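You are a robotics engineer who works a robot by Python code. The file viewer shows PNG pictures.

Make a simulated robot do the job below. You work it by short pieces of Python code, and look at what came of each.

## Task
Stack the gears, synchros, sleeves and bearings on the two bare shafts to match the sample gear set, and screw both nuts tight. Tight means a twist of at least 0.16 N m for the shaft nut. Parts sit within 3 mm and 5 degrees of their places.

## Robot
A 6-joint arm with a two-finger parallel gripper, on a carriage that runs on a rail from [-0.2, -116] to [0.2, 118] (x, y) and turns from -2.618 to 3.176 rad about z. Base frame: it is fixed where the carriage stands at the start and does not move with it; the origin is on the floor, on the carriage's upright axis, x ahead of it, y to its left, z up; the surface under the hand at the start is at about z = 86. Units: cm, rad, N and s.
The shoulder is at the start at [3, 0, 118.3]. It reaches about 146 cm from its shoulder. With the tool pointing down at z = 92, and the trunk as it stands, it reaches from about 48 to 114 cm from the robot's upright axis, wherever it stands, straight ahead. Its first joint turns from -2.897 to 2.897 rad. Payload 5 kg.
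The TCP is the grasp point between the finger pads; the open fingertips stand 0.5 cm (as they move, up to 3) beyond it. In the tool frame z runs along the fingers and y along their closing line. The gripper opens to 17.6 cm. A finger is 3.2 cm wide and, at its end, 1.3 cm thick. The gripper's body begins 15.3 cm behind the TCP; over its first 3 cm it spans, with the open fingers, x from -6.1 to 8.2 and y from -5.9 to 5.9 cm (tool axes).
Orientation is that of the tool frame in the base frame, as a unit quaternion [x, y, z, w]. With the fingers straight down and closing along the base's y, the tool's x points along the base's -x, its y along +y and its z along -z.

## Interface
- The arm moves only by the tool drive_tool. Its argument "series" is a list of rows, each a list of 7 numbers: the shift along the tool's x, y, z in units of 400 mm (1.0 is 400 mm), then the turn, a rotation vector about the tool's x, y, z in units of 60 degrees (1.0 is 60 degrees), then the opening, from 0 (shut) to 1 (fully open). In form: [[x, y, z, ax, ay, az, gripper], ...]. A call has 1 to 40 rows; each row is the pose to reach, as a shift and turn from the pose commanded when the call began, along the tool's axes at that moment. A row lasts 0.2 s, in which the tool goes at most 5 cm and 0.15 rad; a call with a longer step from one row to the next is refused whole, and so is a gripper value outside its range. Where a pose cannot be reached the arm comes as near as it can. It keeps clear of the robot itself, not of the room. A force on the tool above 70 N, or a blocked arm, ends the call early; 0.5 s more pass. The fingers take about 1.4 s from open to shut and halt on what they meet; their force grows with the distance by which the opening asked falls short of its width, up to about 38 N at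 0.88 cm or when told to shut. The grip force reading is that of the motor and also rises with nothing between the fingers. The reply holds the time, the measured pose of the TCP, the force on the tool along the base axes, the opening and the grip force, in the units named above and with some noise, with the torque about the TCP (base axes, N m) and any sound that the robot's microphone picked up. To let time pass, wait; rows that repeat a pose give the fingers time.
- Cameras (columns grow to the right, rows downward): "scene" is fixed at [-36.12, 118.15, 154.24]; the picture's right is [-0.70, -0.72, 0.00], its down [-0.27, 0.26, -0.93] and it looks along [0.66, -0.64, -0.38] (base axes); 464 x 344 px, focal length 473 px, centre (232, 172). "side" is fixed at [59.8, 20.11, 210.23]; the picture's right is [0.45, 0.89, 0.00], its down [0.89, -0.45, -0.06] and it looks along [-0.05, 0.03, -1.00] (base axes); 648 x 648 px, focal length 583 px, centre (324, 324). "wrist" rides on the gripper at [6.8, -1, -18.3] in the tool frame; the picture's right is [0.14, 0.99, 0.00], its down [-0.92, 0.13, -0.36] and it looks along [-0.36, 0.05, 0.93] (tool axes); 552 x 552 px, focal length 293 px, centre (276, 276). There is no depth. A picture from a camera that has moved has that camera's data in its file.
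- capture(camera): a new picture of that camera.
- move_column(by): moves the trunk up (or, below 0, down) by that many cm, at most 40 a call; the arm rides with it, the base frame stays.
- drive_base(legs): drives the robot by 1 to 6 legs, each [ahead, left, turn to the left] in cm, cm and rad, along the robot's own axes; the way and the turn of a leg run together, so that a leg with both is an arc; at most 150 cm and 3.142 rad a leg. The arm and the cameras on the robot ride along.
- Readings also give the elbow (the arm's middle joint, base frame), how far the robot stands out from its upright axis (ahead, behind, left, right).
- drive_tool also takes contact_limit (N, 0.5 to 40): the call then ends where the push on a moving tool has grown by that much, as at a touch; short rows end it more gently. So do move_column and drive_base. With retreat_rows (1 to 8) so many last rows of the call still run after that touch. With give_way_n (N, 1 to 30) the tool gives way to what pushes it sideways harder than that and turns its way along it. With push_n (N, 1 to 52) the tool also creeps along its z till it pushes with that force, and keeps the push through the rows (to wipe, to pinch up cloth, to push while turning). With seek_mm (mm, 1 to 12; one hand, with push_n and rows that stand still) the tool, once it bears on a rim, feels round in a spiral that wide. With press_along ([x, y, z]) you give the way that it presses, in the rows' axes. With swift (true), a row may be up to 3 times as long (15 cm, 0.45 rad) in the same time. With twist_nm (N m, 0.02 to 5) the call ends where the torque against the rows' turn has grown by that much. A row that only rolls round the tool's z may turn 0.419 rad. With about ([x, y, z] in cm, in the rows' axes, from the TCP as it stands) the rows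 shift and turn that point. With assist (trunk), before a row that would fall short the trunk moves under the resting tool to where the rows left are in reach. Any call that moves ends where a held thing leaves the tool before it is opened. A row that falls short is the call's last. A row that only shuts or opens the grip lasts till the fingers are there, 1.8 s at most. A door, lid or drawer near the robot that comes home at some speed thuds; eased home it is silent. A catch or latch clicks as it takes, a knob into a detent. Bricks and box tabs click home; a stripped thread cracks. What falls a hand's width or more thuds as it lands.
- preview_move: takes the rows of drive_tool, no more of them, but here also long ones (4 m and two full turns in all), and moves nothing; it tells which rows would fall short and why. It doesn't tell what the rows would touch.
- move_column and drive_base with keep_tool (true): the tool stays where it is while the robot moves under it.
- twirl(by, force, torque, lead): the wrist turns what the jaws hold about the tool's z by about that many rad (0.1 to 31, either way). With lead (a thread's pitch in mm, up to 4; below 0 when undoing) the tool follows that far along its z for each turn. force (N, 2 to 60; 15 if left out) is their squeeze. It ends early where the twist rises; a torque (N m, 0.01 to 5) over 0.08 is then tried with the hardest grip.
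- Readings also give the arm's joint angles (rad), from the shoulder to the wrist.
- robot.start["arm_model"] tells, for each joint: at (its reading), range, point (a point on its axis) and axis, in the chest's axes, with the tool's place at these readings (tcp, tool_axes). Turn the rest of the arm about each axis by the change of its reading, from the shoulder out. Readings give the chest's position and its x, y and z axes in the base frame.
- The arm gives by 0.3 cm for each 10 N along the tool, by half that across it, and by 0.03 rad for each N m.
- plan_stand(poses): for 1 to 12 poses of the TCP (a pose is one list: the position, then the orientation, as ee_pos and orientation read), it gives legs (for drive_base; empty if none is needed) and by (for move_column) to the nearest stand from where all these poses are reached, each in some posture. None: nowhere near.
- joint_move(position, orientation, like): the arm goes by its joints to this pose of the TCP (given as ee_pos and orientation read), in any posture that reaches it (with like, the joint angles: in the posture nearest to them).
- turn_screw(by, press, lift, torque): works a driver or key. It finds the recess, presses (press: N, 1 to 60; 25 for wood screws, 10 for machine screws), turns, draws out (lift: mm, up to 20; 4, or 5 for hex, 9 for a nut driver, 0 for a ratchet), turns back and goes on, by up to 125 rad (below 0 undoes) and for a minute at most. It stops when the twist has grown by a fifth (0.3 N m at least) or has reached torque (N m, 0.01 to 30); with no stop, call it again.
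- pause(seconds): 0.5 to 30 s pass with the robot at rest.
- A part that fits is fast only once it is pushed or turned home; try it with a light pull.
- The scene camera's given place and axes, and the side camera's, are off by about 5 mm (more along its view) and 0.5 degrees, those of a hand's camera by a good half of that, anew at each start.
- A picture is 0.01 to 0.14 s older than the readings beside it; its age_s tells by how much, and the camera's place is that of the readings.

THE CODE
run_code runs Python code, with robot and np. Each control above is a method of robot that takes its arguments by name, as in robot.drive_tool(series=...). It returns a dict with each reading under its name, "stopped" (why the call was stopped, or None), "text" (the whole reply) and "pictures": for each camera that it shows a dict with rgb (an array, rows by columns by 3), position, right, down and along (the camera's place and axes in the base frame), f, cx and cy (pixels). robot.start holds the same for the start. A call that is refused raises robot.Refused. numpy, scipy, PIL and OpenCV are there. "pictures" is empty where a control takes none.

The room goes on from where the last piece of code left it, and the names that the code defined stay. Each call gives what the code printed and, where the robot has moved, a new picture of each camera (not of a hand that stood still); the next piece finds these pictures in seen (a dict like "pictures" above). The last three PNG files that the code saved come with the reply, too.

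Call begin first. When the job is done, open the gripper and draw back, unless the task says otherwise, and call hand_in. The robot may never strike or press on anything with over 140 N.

Request:
begin()

```text
The code runs in /workdir/runs/start0.
clock: 0.0
ee_pos: [72.7, -22.46, 127.88]
orientation: [0.001, 1.0, 0.0, 0.0]
wrist_force: [0.2, -0.1, 0.3]
torque: [-0.01, 0.01, -0.01]
gripper_width: 17.58
grip_force: 0.1
joint angles: [0.312, 0.387, 0.0, 1.614, 0.0, 1.14, -0.312]
elbow: [30.22, -8.87, 176.65]
trunk travel left (down, up): [-15.0, 20.0]
robot x, y, heading: [-0.09, -0.05, -0.001]
stands out: [79.0, 24.7, 141.0, 139.0]
chest position: [0.09, -0.01, 118.35]
chest axes: [[1.0, 0.0, 0.0], [0.0, 1.0, 0.0], [0.0, 0.0, 1.0]]
at 0 s; pictures: scene, wrist, side
```

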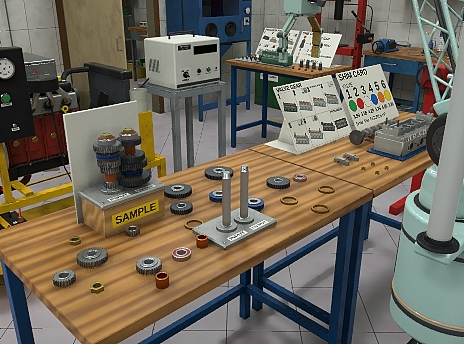

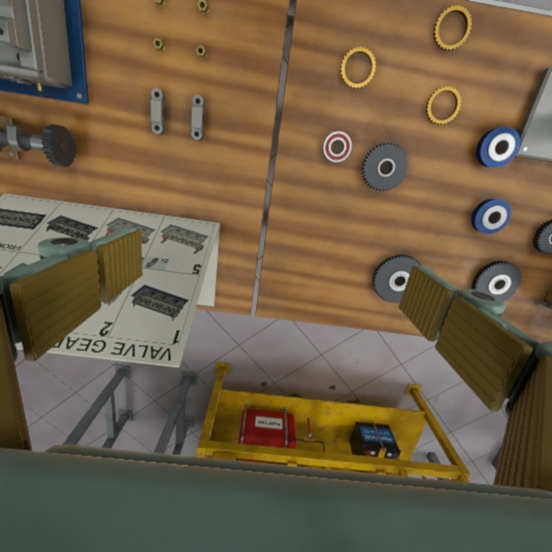

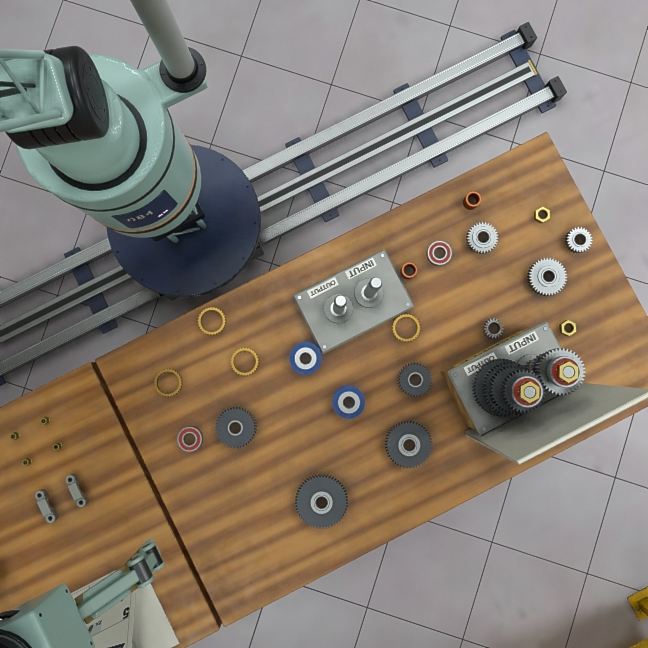

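```python
from PIL import Image
import json
print(robot.start.keys())
print(robot.start['arm_model'])
print(robot.start['text'])
P=robot.start['pictures']
for k,v in P.items():
    print(k,{a:b for a,b in v.items() if a!='rgb'})
def crop(img,box,s,name):
    im=Image.fromarray(np.asarray(img).astype(np.uint8)).crop(box)
    im=im.resize((int(im.width*s),int(im.height*s)),Image.LANCZOS)
    im.save(name)
crop(P['scene']['rgb'],(40,100,340,320),4,'a.png')
crop(P['side']['rgb'],(280,170,630,480),3.5,'b.png')
crop(P['side']['rgb'],(130,280,450,550),3.5,'c.png')
```

```text
dict_keys(['stopped', 'text', 'clock', 'ee_pos', 'orientation', 'wrist_force', 'torque', 'gripper_width', 'grip_force', 'joint angles', 'elbow', 'trunk travel left (down, up)', 'robot x, y, heading', 'stands out', 'chest position', 'chest axes', 'pictures', 'arm_model'])
{'at': [0.31172, 0.38746, 0.0, 1.6146, -0.00017, 1.13953, -0.31172], 'range': [[-2.86234, 2.86234], [-1.46608, 2.05949], [0.0, 0.0], [0.03491, 2.56563], [-2.86234, 2.86234], [-2.00713, 2.00713], [-3.00197, 3.00197]], 'point': [[3.0, 0.0, -17.8], [3.0, 0.0, 0.0], [10.01, -2.26, 18.04], [30.33, -8.81, 58.44], [45.14, -13.58, 56.24], [72.79, -22.49, 42.86], [72.79, -22.49, 35.86]], 'axis': [[0.0, 0.0, -1.0], [0.3067, 0.9518, 0.0], [0.0, 0.0, 0.0], [0.3067, 0.9518, 0.0], [0.8646, -0.2786, -0.4181], [0.3066, 0.9518, -0.0001], [-0.0001, -0.0001, -1.0]], 'slides': [False, False, False, False, False, False, False], 'tcp': [72.79, -22.49, 9.56], 'tool_axes': [[-1.0, 0.0, 0.0001], [0.0, 1.0, -0.0001], [-0.0001, -0.0001, -1.0]]}
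clock: 0.0
ee_pos: [72.7, -22.46, 127.88]
orientation: [0.001, 1.0, 0.0, 0.0]
wrist_force: [0.2, -0.1, 0.3]
torque: [-0.01, 0.01, -0.01]
gripper_width: 17.58
grip_force: 0.1
joint angles: [0.312, 0.387, 0.0, 1.614, 0.0, 1.14, -0.312]
elbow: [30.22, -8.87, 176.65]
trunk travel left (down, up): [-15.0, 20.0]
robot x, y, heading: [-0.09, -0.05, -0.001]
stands out: [79.0, 24.7, 141.0, 139.0]
chest position: [0.09, -0.01, 118.35]
chest axes: [[1.0, 0.0, 0.0], [0.0, 1.0, 0.0], [0.0, 0.0, 1.0]]
scene {'position': array([-36.12, 118.15, 154.24]), 'right': array([-0.6962, -0.7179,  0.    ]), 'down': array([-0.2723,  0.2641, -0.9253]), 'along': array([ 0.6642, -0.6441, -0.3793]), 'f': 472.6, 'cx': 232.0, 'cy': 172.0, 'age_s': 0.047}
wrist {'position': array([ 65.97, -23.58, 146.1 ]), 'right': array([-1.380e-01,  9.904e-01,  9.000e-04]), 'down': array([0.9228, 0.1282, 0.3633]), 'along': array([ 0.3598,  0.051 , -0.9316]), 'f': 292.9, 'cx': 276.0, 'cy': 276.0, 'age_s': 0.028}
side {'position': array([ 59.8 ,  20.11, 210.23]), 'right': array([0.4535, 0.8912, 0.    ]), 'down': array([ 0.8899, -0.4529, -0.0551]), 'along': array([-0.0491,  0.025 , -0.9985]), 'f': 583.3, 'cx': 324.0, 'cy': 324.0, 'age_s': 0.039}
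at 0 s; pictures: a.png, b.png, c.png
```

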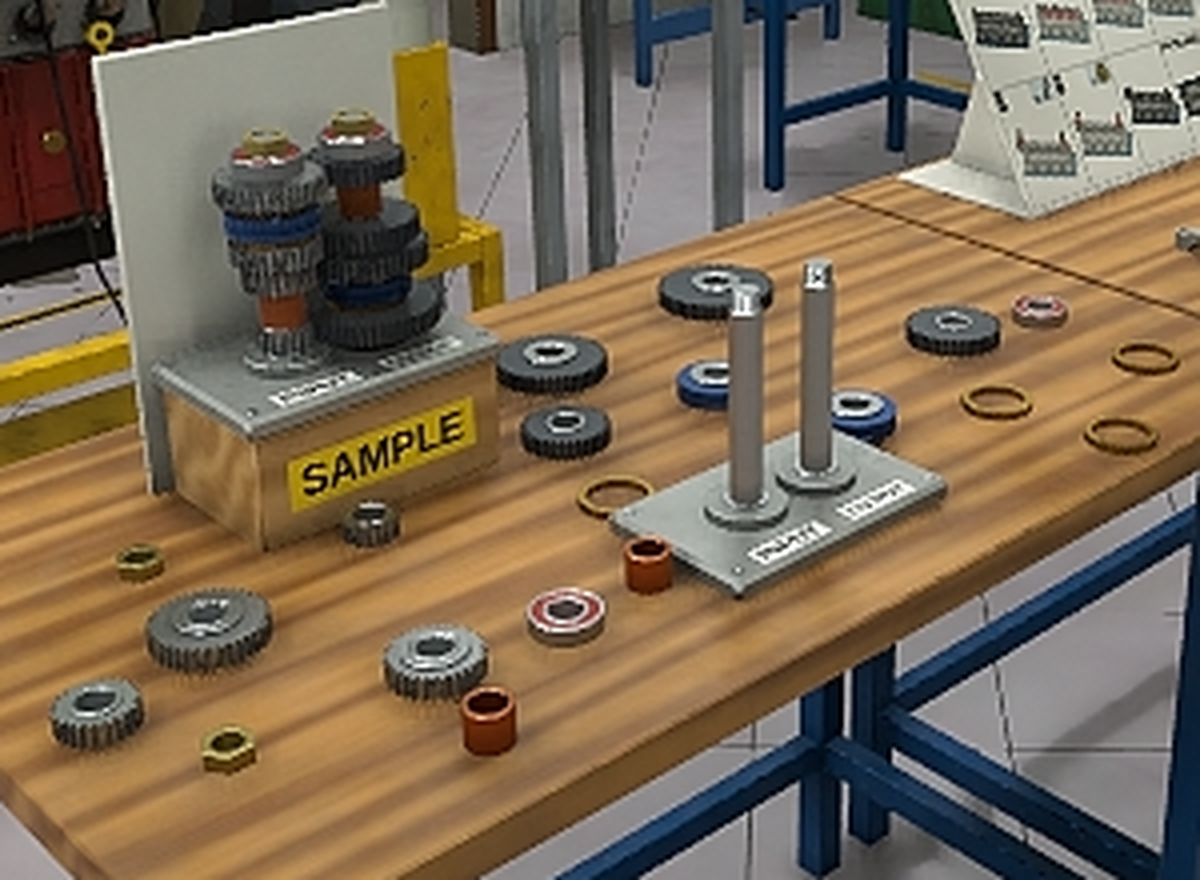

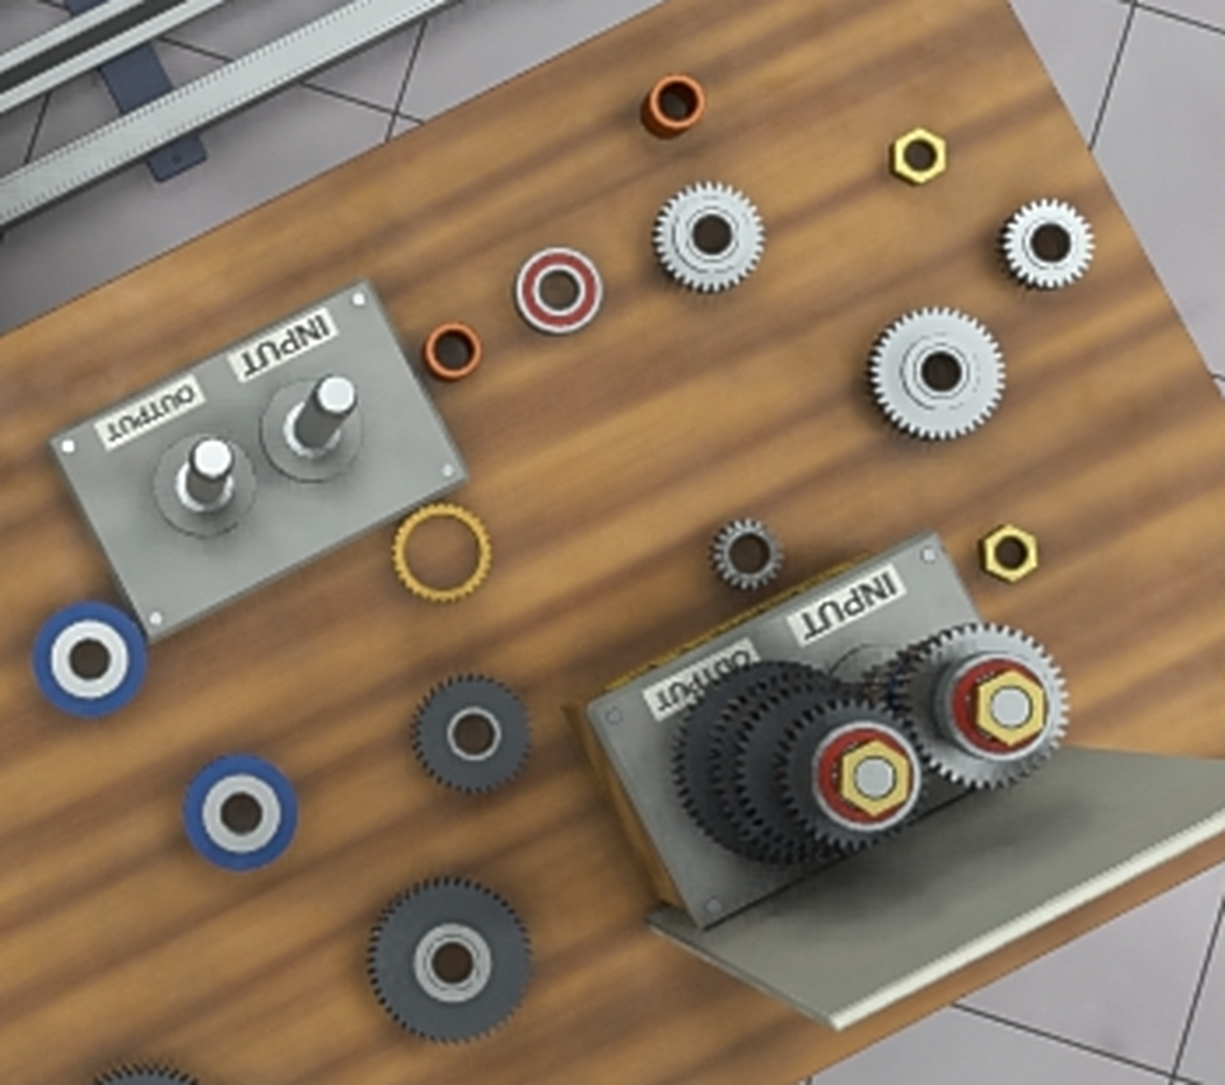

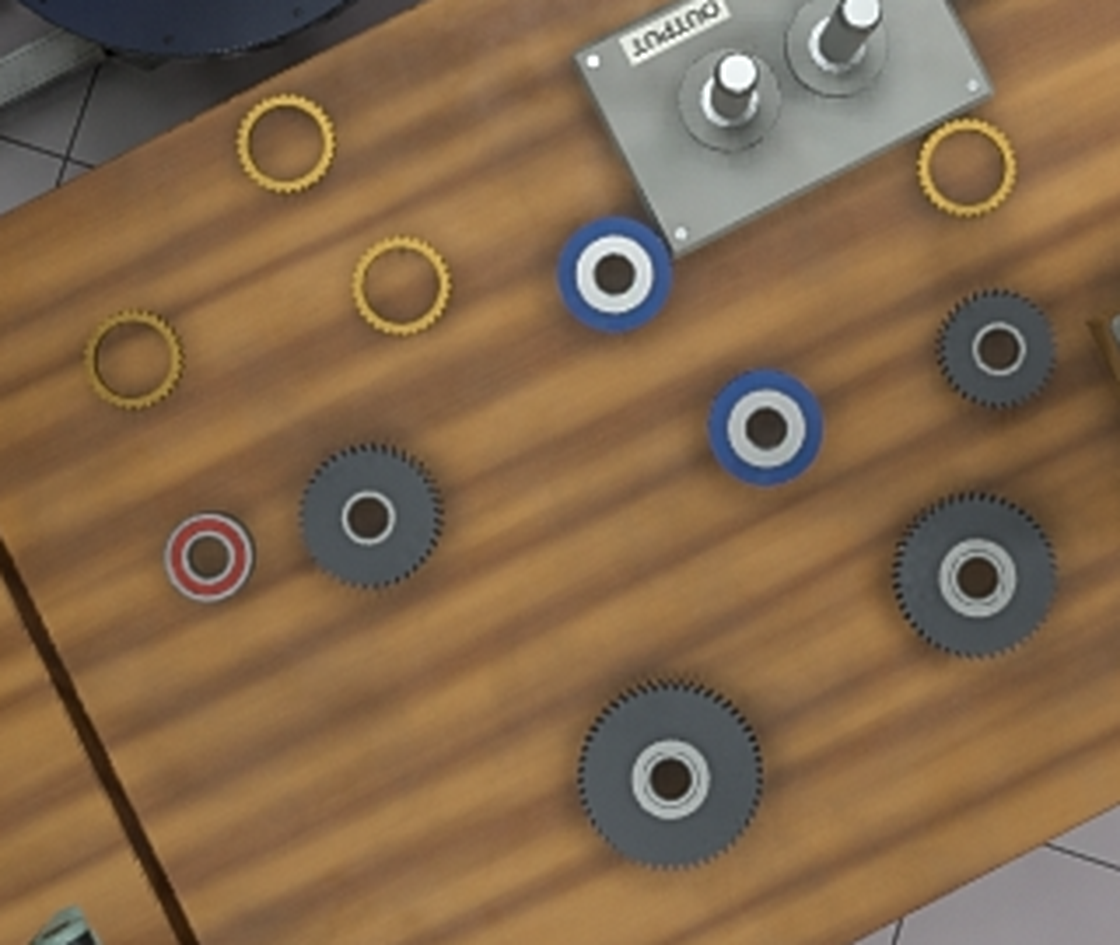

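```python
from scipy.spatial.transform import Rotation as Rot
import cv2
def ray(pic,u,v):
    d=pic['along']+pic['right']*(u-pic['cx'])/pic['f']+pic['down']*(v-pic['cy'])/pic['f']
    return np.array(pic['position']),d/np.linalg.norm(d)
def onz(pic,u,v,z):
    o,d=ray(pic,u,v); return o+d*(z-o[2])/d[2]
def proj(pic,p):
    q=np.array(p)-pic['position']; z=q@pic['along']
    return np.array([pic['cx']+pic['f']*(q@pic['right'])/z,pic['cy']+pic['f']*(q@pic['down'])/z])
def tri(obs):
    A=np.zeros((3,3));b=np.zeros(3)
    for pic,u,v in obs:
        o,d=ray(pic,u,v);M=np.eye(3)-np.outer(d,d);A+=M;b+=M@o
    return np.linalg.solve(A,b)
S=P['side'];C=P['scene']
px={'ringA':(211.5,321),'ringB':(244.5,361.5),'ringC':(168,383),'ringD':(406,328),'brgA':(189.5,439),'brgB':(439.5,253),'D3':(235.5,428),'D1':(321.5,502.5),'D2':(409,445),'D4':(415,380),
'hubA':(305.5,358),'hubB':(349,402.5),'slvA':(409.5,270),'slvB':(473,199),'L3':(483.5,237),'L4':(548.5,276),'L2':(580,239),'L1':(493.5,327.5),'nutA':(542.5,214.5),'nutB':(568.5,328)}
for k,(u,v) in px.items(): print(k,onz(S,u,v,87.5).round(1))
print('shaft in top',tri([(S,376,283),(C,226.2,172.5)]))
print('shaft out top',tri([(S,340.3,300.5),(C,244.5,166)]))
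print('sample in top',tri([(S,568.5,372),(C,106.5,133)]))
print('sample out top',tri([(S,529.5,392),(C,128,128.5)]))
print('board corner',tri([(S,519,463),(C,136.5,101)]))
print('plate corner',tri([(S,384.5,251),(C,224.5,246)]))
print('sample plate corner',tri([(S,547,323),(C,103,207)]))
print('nut',tri([(S,542.5,214.5),(C,97.3,285)]))
```

```text
ringA [42.4  2.3 87.5]
ringB [53.2  4.7 87.5]
ringC [ 50.  -11.6  87.5]
ringD [62.4 38.2 87.5]
brgA [ 62.4 -12.7  87.5]
brgB [51.4 51.9 87.5]
D3 [64.8 -3.1 87.5]
D1 [86.5  5.9 87.5]
D2 [84.3 27.5 87.5]
D4 [72.9 34.8 87.5]
hubA [58.4 16.5 87.5]
hubB [70.8 20.4 87.5]
slvA [51.8 44.5 87.5]
slvB [44.4 63.6 87.5]
L3 [52.6 61.8 87.5]
L4 [66.2 70.2 87.5]
L2 [62.3 79.9 87.5]
L1 [70.6 54.7 87.5]
nutA [54.1 75.2 87.5]
nutB [77.9 68.7 87.5]
shaft in top [ 52.23850853  34.65845348 104.25539502]
shaft out top [ 52.16511667  27.41518674 104.22852444]
sample in top [ 80.33036745  54.75114394 113.81863545]
sample out top [ 80.39577424  47.59958992 113.58187715]
board corner [ 88.00667177  39.31652933 119.07713291]
plate corner [45.62044524 41.79874142 86.53628355]
sample plate corner [73.73832962 61.99651993 95.44068684]
nut [53.97693287 75.67969839 86.42906945]
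at 0 s; pictures: none, as the robot has not moved
```

```python
import pickle, time
ST={'r':robot.start,'g':1.0}
def upd(r):
    ST['r']=r; return r
def pose(r=None):
    r=r or ST['r']; return np.array(r['ee_pos'],float),Rot.from_quat(r['orientation'])
def Rd(yaw=0,pitch=0):
    # tool down, yaw about base z (deg), pitched forward (deg)
    return Rot.from_euler('z',yaw,degrees=True)*Rot.from_euler('y',-pitch,degrees=True)*Rot.from_quat([0,1,0,0])
def mkrows(wps,p0,R0,g,step=4.0,astep=0.12,hold=0):
    rows=[];pa,Ra=p0,R0
    for p,R in wps:
        p=np.array(p,float);R=R if R is not None else Ra
        rv=(Ra.inv()*R).as_rotvec()
        n=max(1,int(np.ceil(max(np.linalg.norm(p-pa)/step,np.linalg.norm(rv)/astep))))
        for i in range(1,n+1):
            pi=pa+(p-pa)*i/n;Ri=Ra*Rot.from_rotvec(rv*i/n)
            rows.append(list(R0.inv().apply(pi-p0)/40)+list((R0.inv()*Ri).as_rotvec()/(np.pi/3))+[g])
        pa,Ra=p,R
    rows+= [rows[-1]]*hold
    return [[float(x) for x in r] for r in rows]
def brief(r):
    p,R=pose(r)
    e=(R*Rd().inv()).as_euler('xyz',degrees=True)
    return f"t={r['clock']} p={p} rpy={e.round(2)} F={r['wrist_force']} T={r['torque']} w={r['gripper_width']} gf={r['grip_force']} stop={r['stopped']}"
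r=upd(robot.pause(seconds=0.5));print(r['text'])
for i in range(6):
    r=upd(robot.pause(seconds=0.5));print(r['ee_pos'],r['orientation'],r['wrist_force'],r['robot x, y, heading'])
r=robot.capture(camera='wrist');print(r['text'],r.keys())
p0,R0=pose()
rows=mkrows([((66,20,135),Rd()),((64,51,132),Rd()),((66,51,120),Rd(0,45)),((70,51,106),Rd(0,60))],p0,R0,1.0,step=8,astep=0.2)
print(len(rows));print(robot.preview_move(series=rows)['text'])
```

```text
clock: 0.5
ee_pos: [72.69, -22.46, 127.88]
orientation: [0.001, 1.0, 0.0, 0.0]
wrist_force: [-0.1, 0.3, 0.2]
mean force: [-0.14, -0.08, -0.21]
torque: [0.01, 0.0, -0.01]
gripper_width: 17.58
grip_force: 0.1
joint angles: [0.312, 0.387, 0.0, 1.614, 0.0, 1.14, -0.312]
elbow: [30.22, -8.87, 176.65]
trunk travel left (down, up): [-15.0, 20.0]
robot x, y, heading: [-0.09, -0.05, -0.001]
stands out: [79.0, 24.7, 141.0, 139.0]
chest position: [0.09, -0.01, 118.35]
chest axes: [[1.0, 0.0, 0.0], [0.0, 1.0, 0.0], [0.0, 0.0, 1.0]]
[72.7, -22.46, 127.88] [0.001, 1.0, 0.0, 0.0] [-0.1, 0.0, -0.1] [-0.09, -0.05, -0.001]
[72.7, -22.46, 127.88] [0.001, 1.0, 0.0, 0.0] [0.0, 0.3, 0.4] [-0.09, -0.05, -0.001]
[72.7, -22.46, 127.88] [0.001, 1.0, 0.0, 0.0] [-0.3, -0.2, -0.4] [-0.09, -0.05, -0.001]
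[72.7, -22.46, 127.88] [0.001, 1.0, 0.0, 0.0] [-0.4, -0.1, -0.3] [-0.09, -0.05, -0.001]
[72.7, -22.46, 127.88] [0.001, 1.0, 0.0, 0.0] [0.1, -0.1, 0.3] [-0.09, -0.05, -0.001]
[72.7, -22.46, 127.88] [0.001, 1.0, 0.0, 0.0] [-0.6, -0.2, 0.1] [-0.09, -0.05, -0.001]
taken dict_keys(['stopped', 'text', 'taken', 'pictures'])
16
would fall short: row 7, 8, 9, 10, 11, 12, 13, 14, 15, 16 (row 7: the arm would meet the robot's body; short by 2.4 cm and 0.0 rad; another posture of the arm reaches the last pose; with assist the robot looks for a place from which the rows are in reach)
at 4 s; pictures: scene, wrist, side
```

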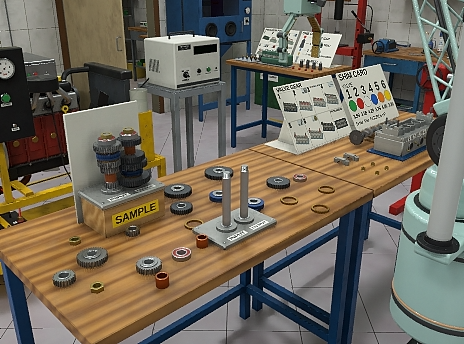

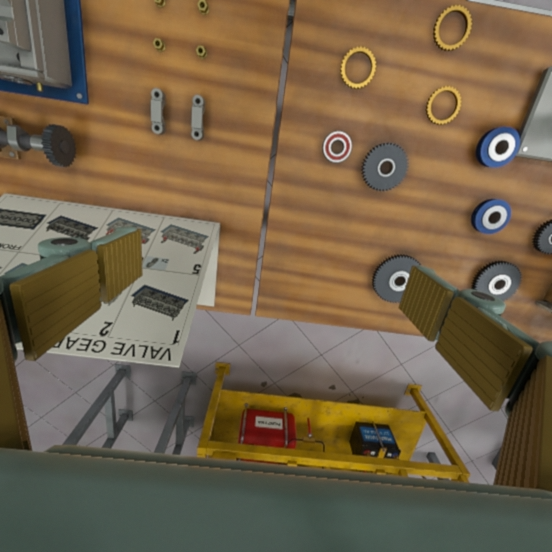

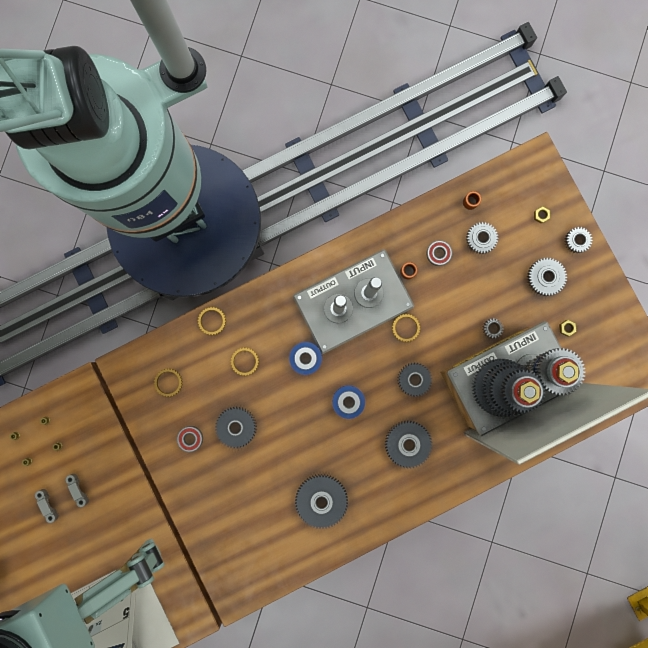

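```python
r=upd(robot.drive_base(legs=[[0,55,0]]));print(r['text'])
p0,R0=pose()
for wps in ([((64,51,130),Rd()),((66,51,120),Rd(0,45)),((70,51,106),Rd(0,60))],
            [((66,51,130),Rd()),((70,51,122),Rd(0,30)),((71,51,110),Rd(0,45))]):
    rows=mkrows(wps,p0,R0,1.0,step=8,astep=0.2)
    print(len(rows));print(robot.preview_move(series=rows)['text'])
```

```text
clock: 6.9
ee_pos: [73.0, 31.75, 127.94]
orientation: [-0.003, 1.0, -0.002, 0.0]
wrist_force: [0.2, -0.4, -0.3]
torque: [0.02, -0.02, -0.03]
gripper_width: 17.58
grip_force: 0.1
joint angles: [0.311, 0.387, 0.0, 1.614, -0.002, 1.14, -0.311]
elbow: [30.51, 44.98, 176.43]
trunk travel left (down, up): [-15.0, 20.0]
robot x, y, heading: [0.12, 53.65, 0.008]
stands out: [79.0, 24.7, 87.4, 192.9]
chest position: [0.14, 53.76, 118.38]
chest axes: [[1.0, 0.0065, 0.0001], [-0.0065, 1.0, 0.0001], [-0.0001, -0.0001, 1.0]]
9
would fall short: row 7, 8, 9 (row 7: the arm can't take that pose from this posture; short by 1.8 cm and 0.157 rad; no clear posture reaches the last pose from here; it does with the tool turned by [0.0, 0.262, 0.0] rad about the base axes; with assist the robot looks for a place from which the rows are in reach)
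8
would fall short: row 7, 8 (row 7: the arm can't take that pose from this posture; short by 2.5 cm and 0.052 rad; another posture of the arm reaches the last pose; with assist the robot looks for a place from which the rows are in reach)
at 7 s; pictures: scene, wrist, side
```

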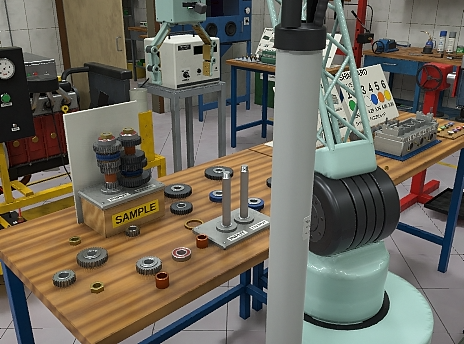

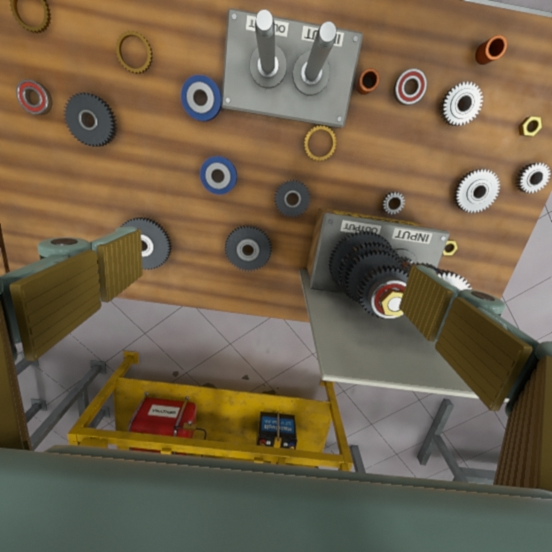

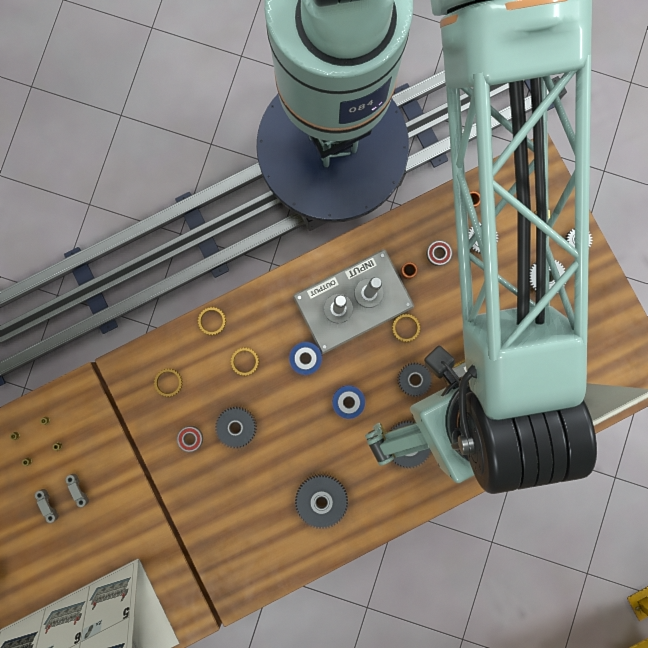

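```python
def prev(wps,g=None):
    p0,R0=pose()
    rows=mkrows(wps,p0,R0,ST['g'] if g is None else g,step=8,astep=0.2)
    return robot.preview_move(series=rows)['text']
for wps in ([((68,51,130),Rd()),((70,51,122),Rd(0,30)),((72,51,116),Rd(0,45))],
            [((68,51,130),Rd()),((70,51,122),Rd(0,30)),((71,51,110),Rd(0,35))],
            [((68,51,130),Rd()),((70,51,122),Rd(0,30)),((71,51,104),Rd(0,30))]):
    print(prev(wps))
for pp,R in (((70,51,106),Rd(0,60)),((70,51,106),Rd(0,50)),((70,51,106),Rd(0,69))):
    print(robot.plan_stand(poses=[list(pp)+list(R.as_quat())])['text'])
```

```text
would fall short: row 7, 8 (row 7: the arm can't take that pose from this posture; short by 0.8 cm and 0.035 rad; another posture of the arm reaches the last pose; with assist the robot looks for a place from which the rows are in reach)
would fall short: row 8 (row 8: the arm can't take that pose from this posture; short by 5.7 cm and 0.035 rad; another posture of the arm reaches the last pose; with assist the robot looks for a place from which the rows are in reach)
would fall short: row 8, 9 (row 8: the arm can't take that pose from this posture; short by 1.6 cm and 0.0 rad; another posture of the arm reaches the last pose; with assist the robot looks for a place from which the rows are in reach)
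legs: [[0.11, 14.21, 0.0]]
by: -10.0
legs: []
by: -10.0
legs: [[0.18, 23.11, 0.0]]
by: 0.0
at 7 s; pictures: scene, wrist, side
```

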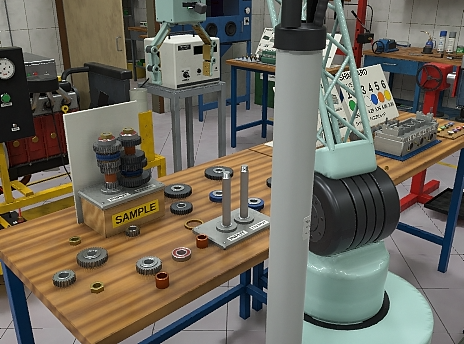

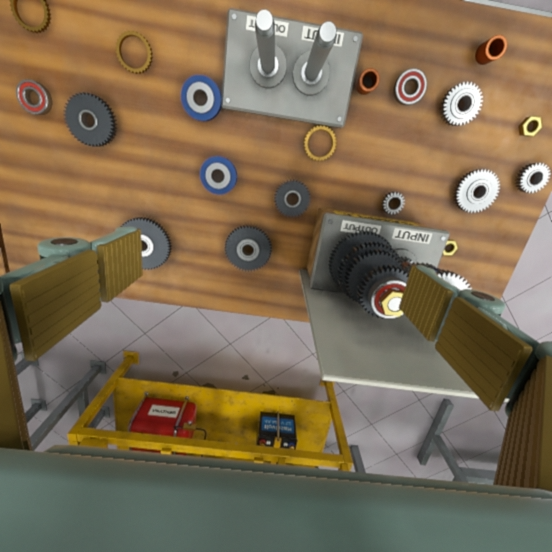

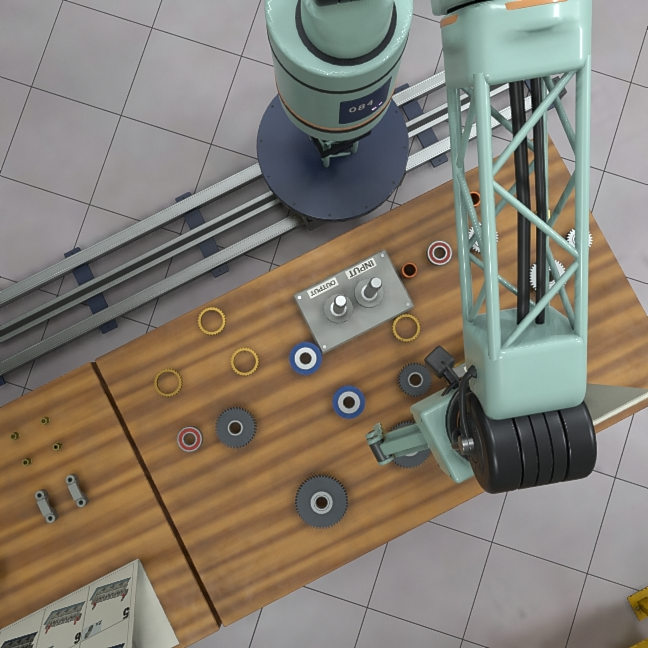

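```python
AM=robot.start['arm_model']
from scipy.optimize import least_squares
def fk(q,chest=None,allp=False):
    R=Rot.identity();t=np.zeros(3);pts=[]
    for i in range(7):
        ax=np.array(AM['axis'][i]);pt=np.array(AM['point'][i])
        pts.append(R.apply(pt)+t)
        if np.linalg.norm(ax)<0.5: continue
        Ri=Rot.from_rotvec(ax*(q[i]-AM['at'][i]))
        t=R.apply(pt-Ri.apply(pt))+t;R=R*Ri
    p=R.apply(AM['tcp'])+t;Rt=R*Rot.from_matrix(np.array(AM['tool_axes']).T)
    c=np.array(ST['r']['chest position']) if chest is None else np.array(chest)
    if allp: return np.array(pts)+c
    return p+c,Rt
def ik(p,R,q0,chest=None):
    def f(x):
        q=np.insert(x,2,0);pp,RR=fk(q,chest)
        return np.r_[pp-p,(RR*R.inv()).as_rotvec()*30]
    s=least_squares(f,np.delete(q0,2));return np.insert(s.x,2,0),s.cost
def jpath(wps,chest=None,q=None,p0=None,R0=None):
    if p0 is None: p0,R0=pose()
    q=np.array(ST['r']['joint angles']) if q is None else q
    for row in mkrows(wps,p0,R0,1,step=6,astep=0.15):
        p=p0+R0.apply(np.array(row[:3])*40);R=R0*Rot.from_rotvec(np.array(row[3:6])*np.pi/3)
        q,c=ik(p,R,q,chest);print(p.round(0),q.round(2),round(c,3))
    return q
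q=jpath([((68,51,130),Rd()),((70,51,122),Rd(0,30)),((70,51,106),Rd(0,60))],chest=[0.1,85,118.4],p0=np.array([73,63,128.]),R0=Rd())
print(fk(q,[0.1,85,118.4],True).round(0))
```

```text
[ 71.  59. 129.] [ 0.36  0.38  0.    1.61 -0.    1.15 -0.36] 0.0
[ 70.  55. 129.] [ 0.42  0.38  0.    1.6  -0.    1.16 -0.42] 0.0
[ 68.  51. 130.] [ 0.48  0.38  0.    1.59 -0.    1.18 -0.48] 0.0
[ 68.  51. 128.] [ 0.51  0.34  0.    1.7   0.08  0.99 -0.55] 0.0
[ 69.  51. 126.] [ 0.54  0.31  0.    1.81  0.18  0.8  -0.65] 0.0
[ 70.  51. 124.] [ 0.56  0.29  0.    1.92  0.36  0.62 -0.82] 0.0
[ 70.  51. 122.] [ 0.59  0.29  0.    2.02  0.66  0.47 -1.14] 0.0
[ 70.  51. 118.] [ 0.63  0.32  0.    2.15  1.28  0.38 -1.79] 0.0
[ 70.  51. 114.] [ 0.67  0.39  0.    2.26  1.91  0.48 -2.46] 0.0
[ 70.  51. 110.] [ 0.7   0.49  0.    2.35  2.23  0.7  -2.83] 0.0
[ 70.  51. 106.] [ 0.73  0.61  0.    2.41  2.36  0.96 -3.05] 0.0
[[  3.  85. 101.]
 [  3.  85. 118.]
 [ 11.  78. 134.]
 [ 34.  58. 169.]
 [ 38.  53. 154.]
 [ 41.  51. 123.]
 [ 47.  51. 119.]]
at 7 s; pictures: none, as the robot has not moved
```

```python
def go(wps,g=None,step=4.0,astep=0.12,hold=0,check=True,**kw):
    if g is not None: ST['g']=g
    p0,R0=pose()
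    rows=mkrows(wps,p0,R0,ST['g'],step,astep,hold)
    if check:
        t=robot.preview_move(series=rows)['text']
        if 'fall short' in t and 'no row' not in t.lower(): raise Exception(t)
    r=upd(robot.drive_tool(series=rows,**kw));print(brief(r));return r
r=upd(robot.drive_base(legs=[[0,31,0]]));print(brief(r),r['robot x, y, heading'])
print(prev([((68,51,130),Rd()),((69,51,122),Rd(0,30)),((70,51,108),Rd(0,52))]))
```

```text
t=9.3 p=[ 73.1   62.5  127.88] rpy=[-0.11  0.    0.34] F=[-0.5, 0.2, -0.2] T=[0.0, -0.02, 0.0] w=17.58 gf=0.2 stop=None [0.25, 84.61, 0.01]
every row is in reach
at 9 s; pictures: scene, wrist, side
```

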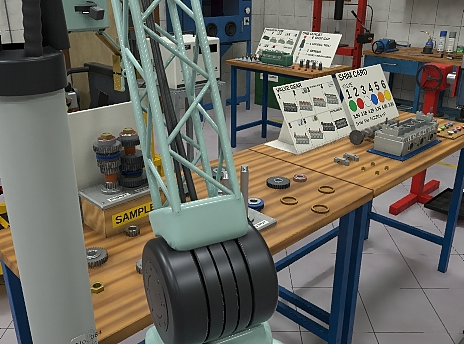

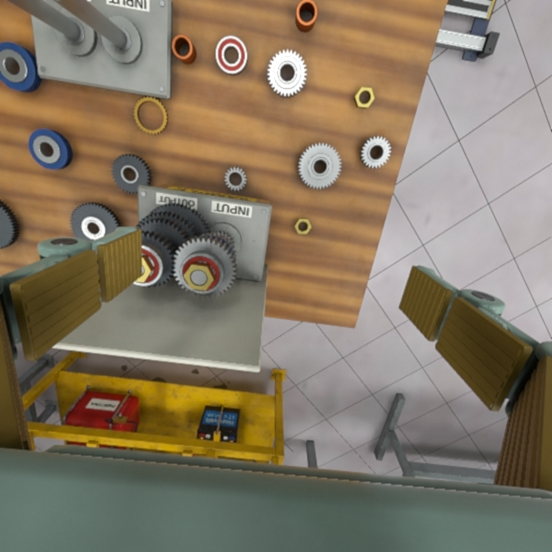

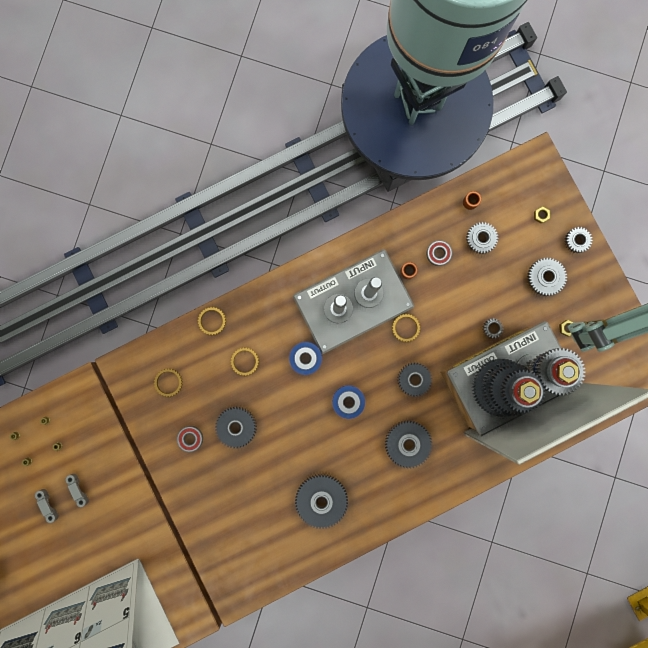

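```python
PICS={}
def cap(name=None,cam='wrist'):
    pic=robot.capture(camera=cam)['pictures'][cam]
    pic=dict(pic);pic['pose']=pose()
    if name: PICS[name]=pic
    return pic
def show(pic,box=None,s=2,name='a.png',rot=0):
    im=Image.fromarray(np.asarray(pic['rgb']).astype(np.uint8))
    if box is not None: im=im.crop(box)
    im=im.resize((int(im.width*s),int(im.height*s)),Image.BICUBIC)
    if rot: im=im.rotate(rot,expand=True)
    im.save(name)
cap('top85')
go([((68,51,130),Rd()),((69,51,122),Rd(0,30)),((70,51,108),Rd(0,52))],step=3,astep=0.06,hold=2)
pic=cap('samp1');show(pic,(130,130,420,420),4,rot=180)
print(ST['r']['joint angles'])
```

```text
t=14.2 p=[ 69.9   50.99 107.99] rpy=[ -0.17 -51.95   0.08] F=[-0.3, 1.3, 0.3] T=[0.03, -0.02, -0.01] w=17.58 gf=0.1 stop=None
[0.696, 0.513, 0.0, 2.36, 2.272, 0.716, -2.882]
at 14 s; pictures: scene, wrist, side, a.png
```

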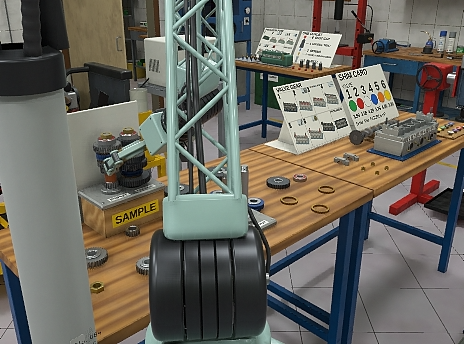

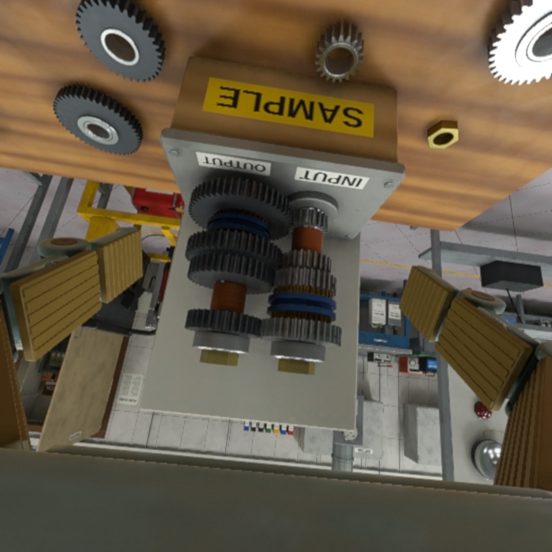

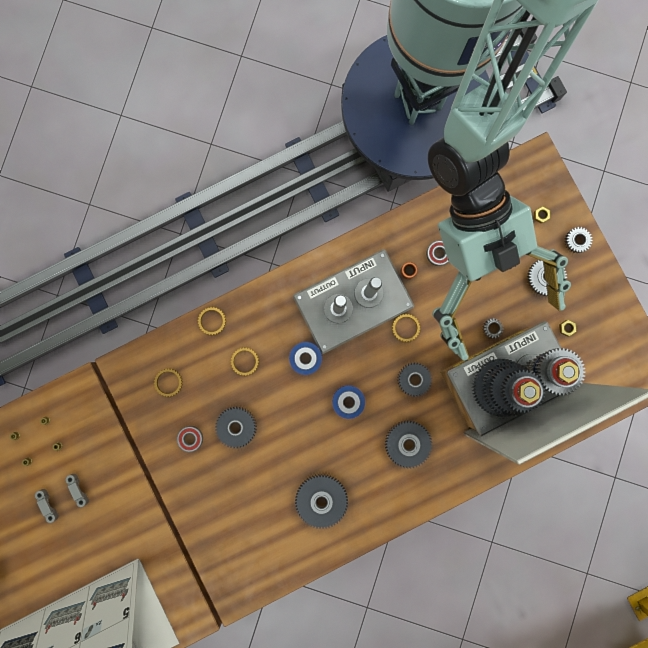

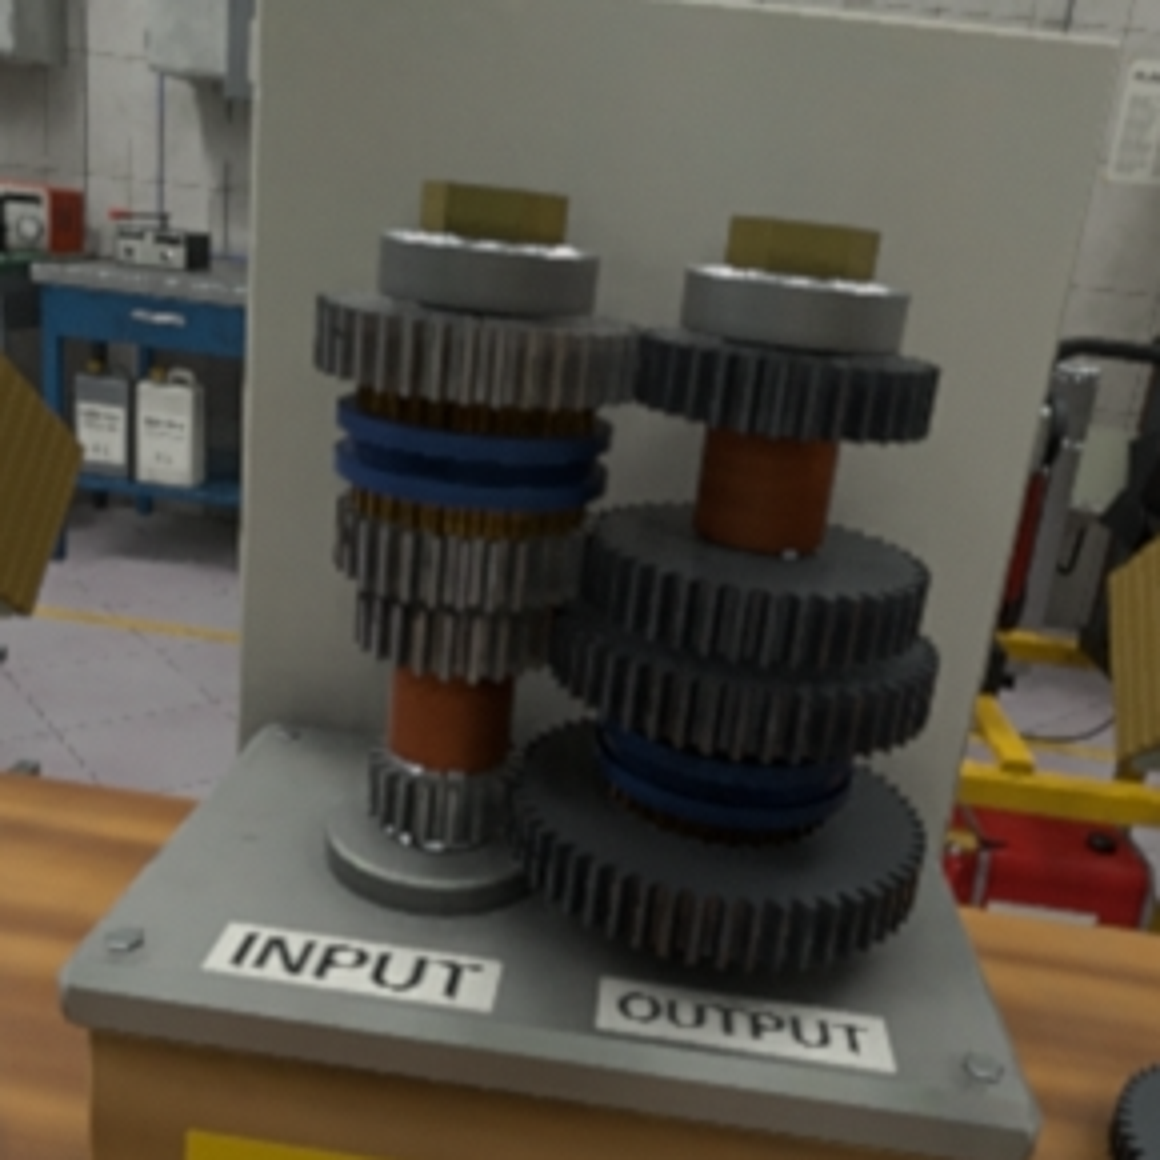

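```python
def capn(name=None,n=4,cam='wrist'):
    ps=[cap(None,cam) for i in range(n)]
    pic=ps[-1];pic['rgb']=np.mean([np.asarray(p['rgb'],float) for p in ps],0)
    if name: PICS[name]=pic
    return pic
def gam(pic,g=0.6):
    q=dict(pic);q['rgb']=255*(np.asarray(pic['rgb'],float)/255)**g;return q
capn('samp1')
go([((69.5,50,99),Rd(0,52))],step=2,hold=2)
pic=capn('samp2');show(gam(pic),(140,220,420,470),4.5,rot=180)
print(ST['r']['joint angles'])
```

```text
Traceback (most recent call last):
  File "code9", line 10, in <module>
    go([((69.5,50,99),Rd(0,52))],step=2,hold=2)
    ~~^^^^^^^^^^^^^^^^^^^^^^^^^^^^^^^^^^^^^^^^^
  File "code7", line 8, in go
    if 'fall short' in t and 'no row' not in t.lower(): raise Exception(t)
                                                        ^^^^^^^^^^^^^^^^^^
Exception: would fall short: row 5, 6, 7 (row 5: joint 6 at its end (1 is at the shoulder); short by 1.1 cm and 0.017 rad; another posture of the arm reaches the last pose; with assist the robot looks for a place from which the rows are in reach)
at 14 s; pictures: scene, wrist, side
```

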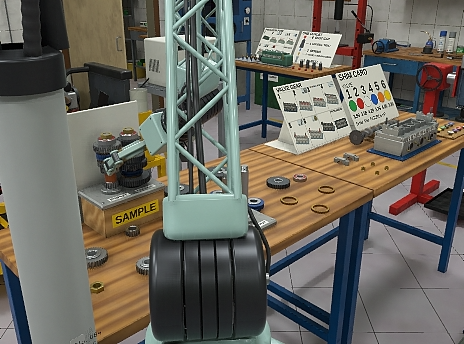

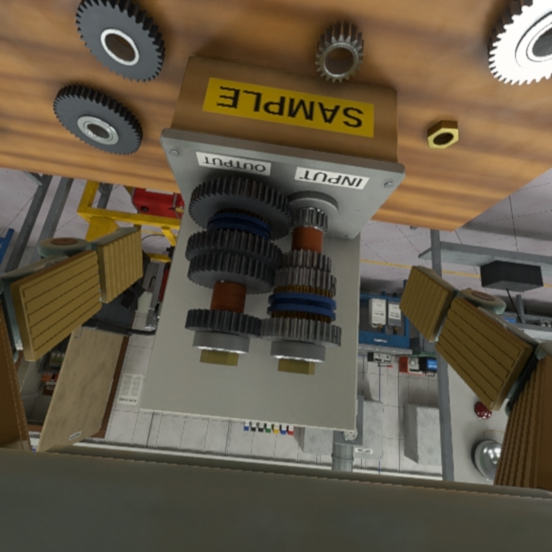

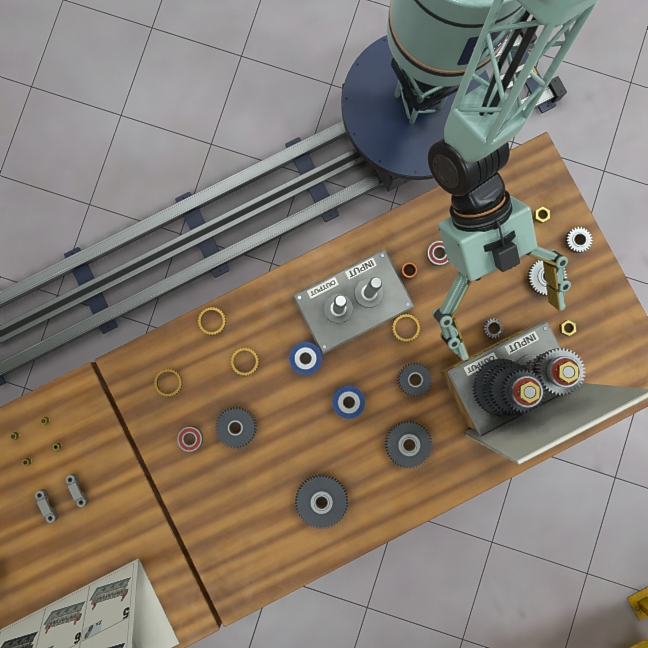

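```python
r=upd(robot.move_column(by=-9,contact_limit=8));print(brief(r))
pic=capn('samp2');show(gam(pic),(140,220,420,470),4.5,rot=180)
print(ST['r']['joint angles'])
```

```text
t=20.4 p=[69.99 51.17 98.92] rpy=[  0.   -51.95   0.  ] F=[0.3, 0.3, -0.8] T=[0.01, 0.03, 0.01] w=17.58 gf=0.1 stop=None
[0.696, 0.518, 0.0, 2.36, 2.274, 0.717, -2.885]
at 20 s; pictures: scene, wrist, side, a.png
```

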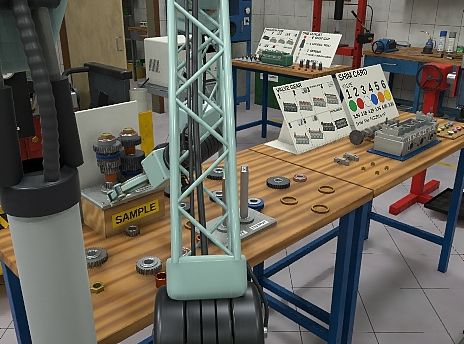

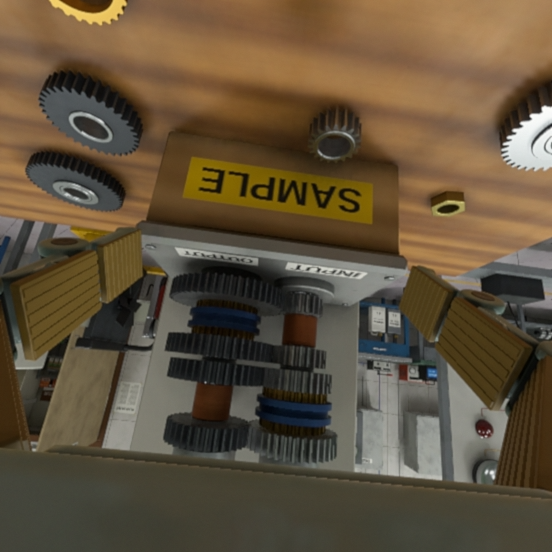

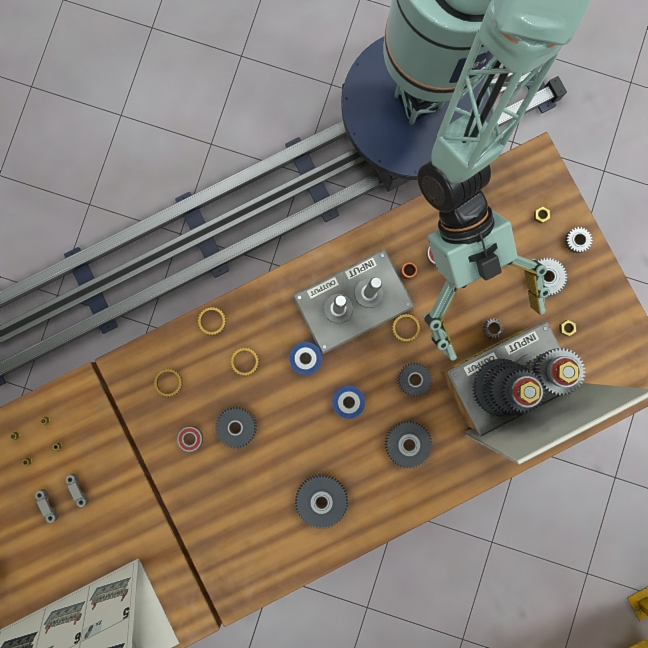

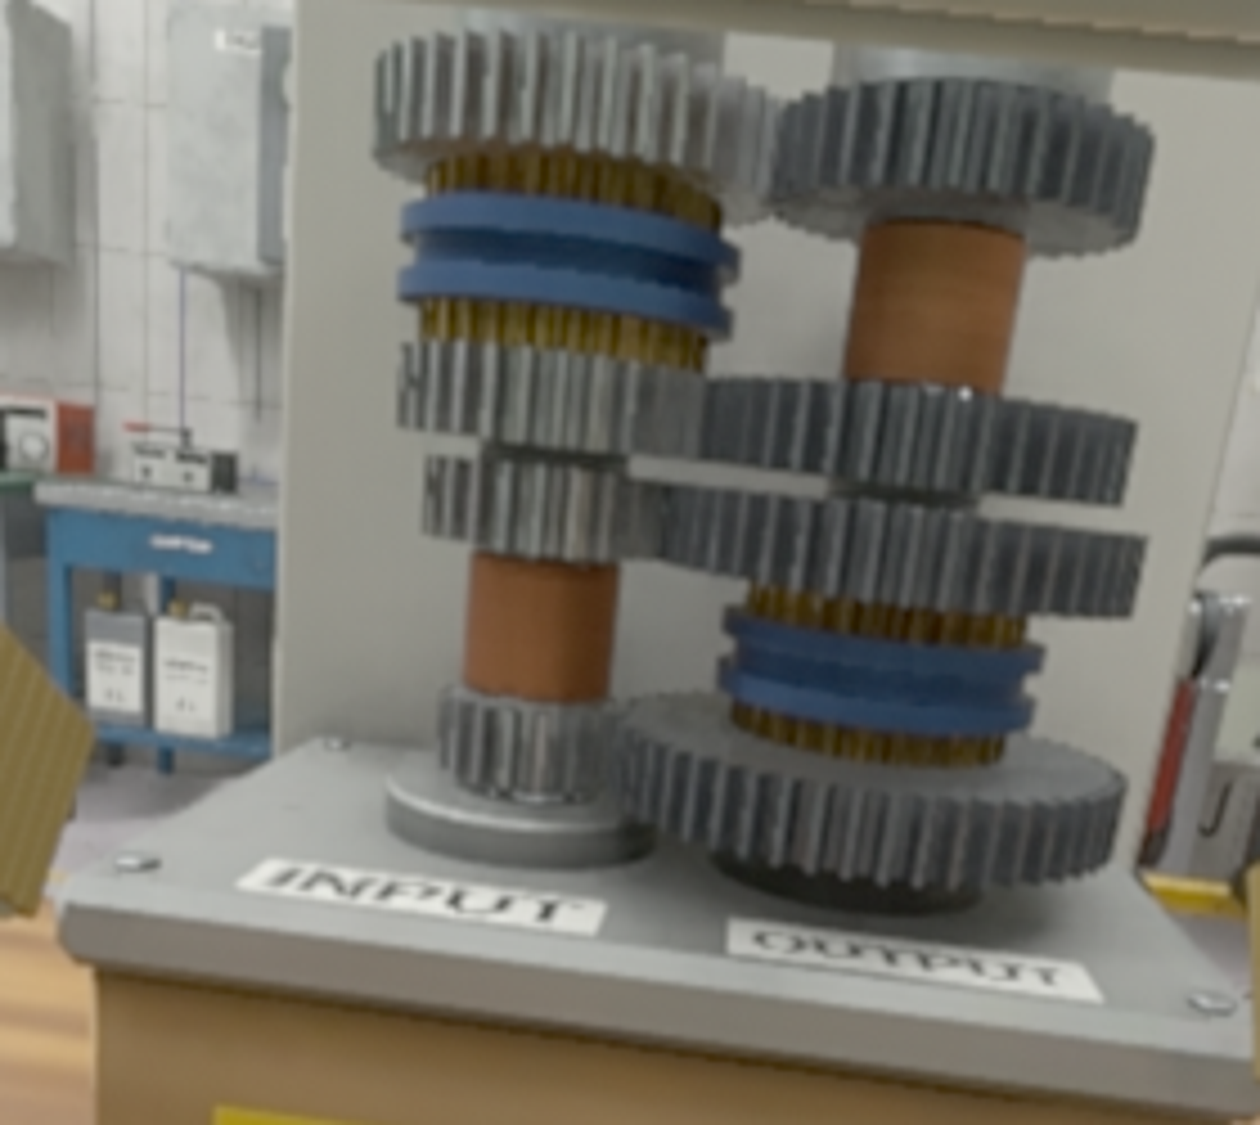

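```python
from PIL import ImageDraw
def rect(pic,o,eu,ev,W,H,ppc,g=1.0):
    # image of plane: point = o + eu*col/ppc + ev*row/ppc
    uu,vv=np.meshgrid(np.arange(int(W*ppc))/ppc,np.arange(int(H*ppc))/ppc)
    Pw=np.array(o,float)+uu[...,None]*np.array(eu,float)+vv[...,None]*np.array(ev,float)
    q=Pw-pic['position'];z=q@pic['along']
    U=pic['cx']+pic['f']*(q@pic['right'])/z-0.5;V=pic['cy']+pic['f']*(q@pic['down'])/z-0.5
    out=cv2.remap(np.asarray(pic['rgb'],np.float32),U.astype(np.float32),V.astype(np.float32),cv2.INTER_CUBIC)
    return 255*(np.clip(out,0,255)/255)**g
def grid_yz(pic,x,y1,z1,W,H,ppc,name):
    im=Image.fromarray(rect(pic,(x,y1,z1),(0,-1,0),(0,0,-1),W,H,ppc,0.6).astype(np.uint8));d=ImageDraw.Draw(im)
    for k in range(int(H)+1):
        for x0 in range(0,im.width,int(ppc)): d.line([(x0-3,k*ppc),(x0+3,k*ppc)],fill=(255,0,0))
        d.text((2,k*ppc),str(z1-k),fill=(255,255,0))
    for k in range(int(W)+1): d.text((k*ppc,2),str(y1-k),fill=(255,255,0))
    im.save(name)
grid_yz(PICS['samp2'],80.35,61,116,20,22,50,'a.png')
grid_yz(PICS['samp1'],80.35,61,116,20,22,50,'b.png')
```

```text
at 20 s; pictures: a.png, b.png
```

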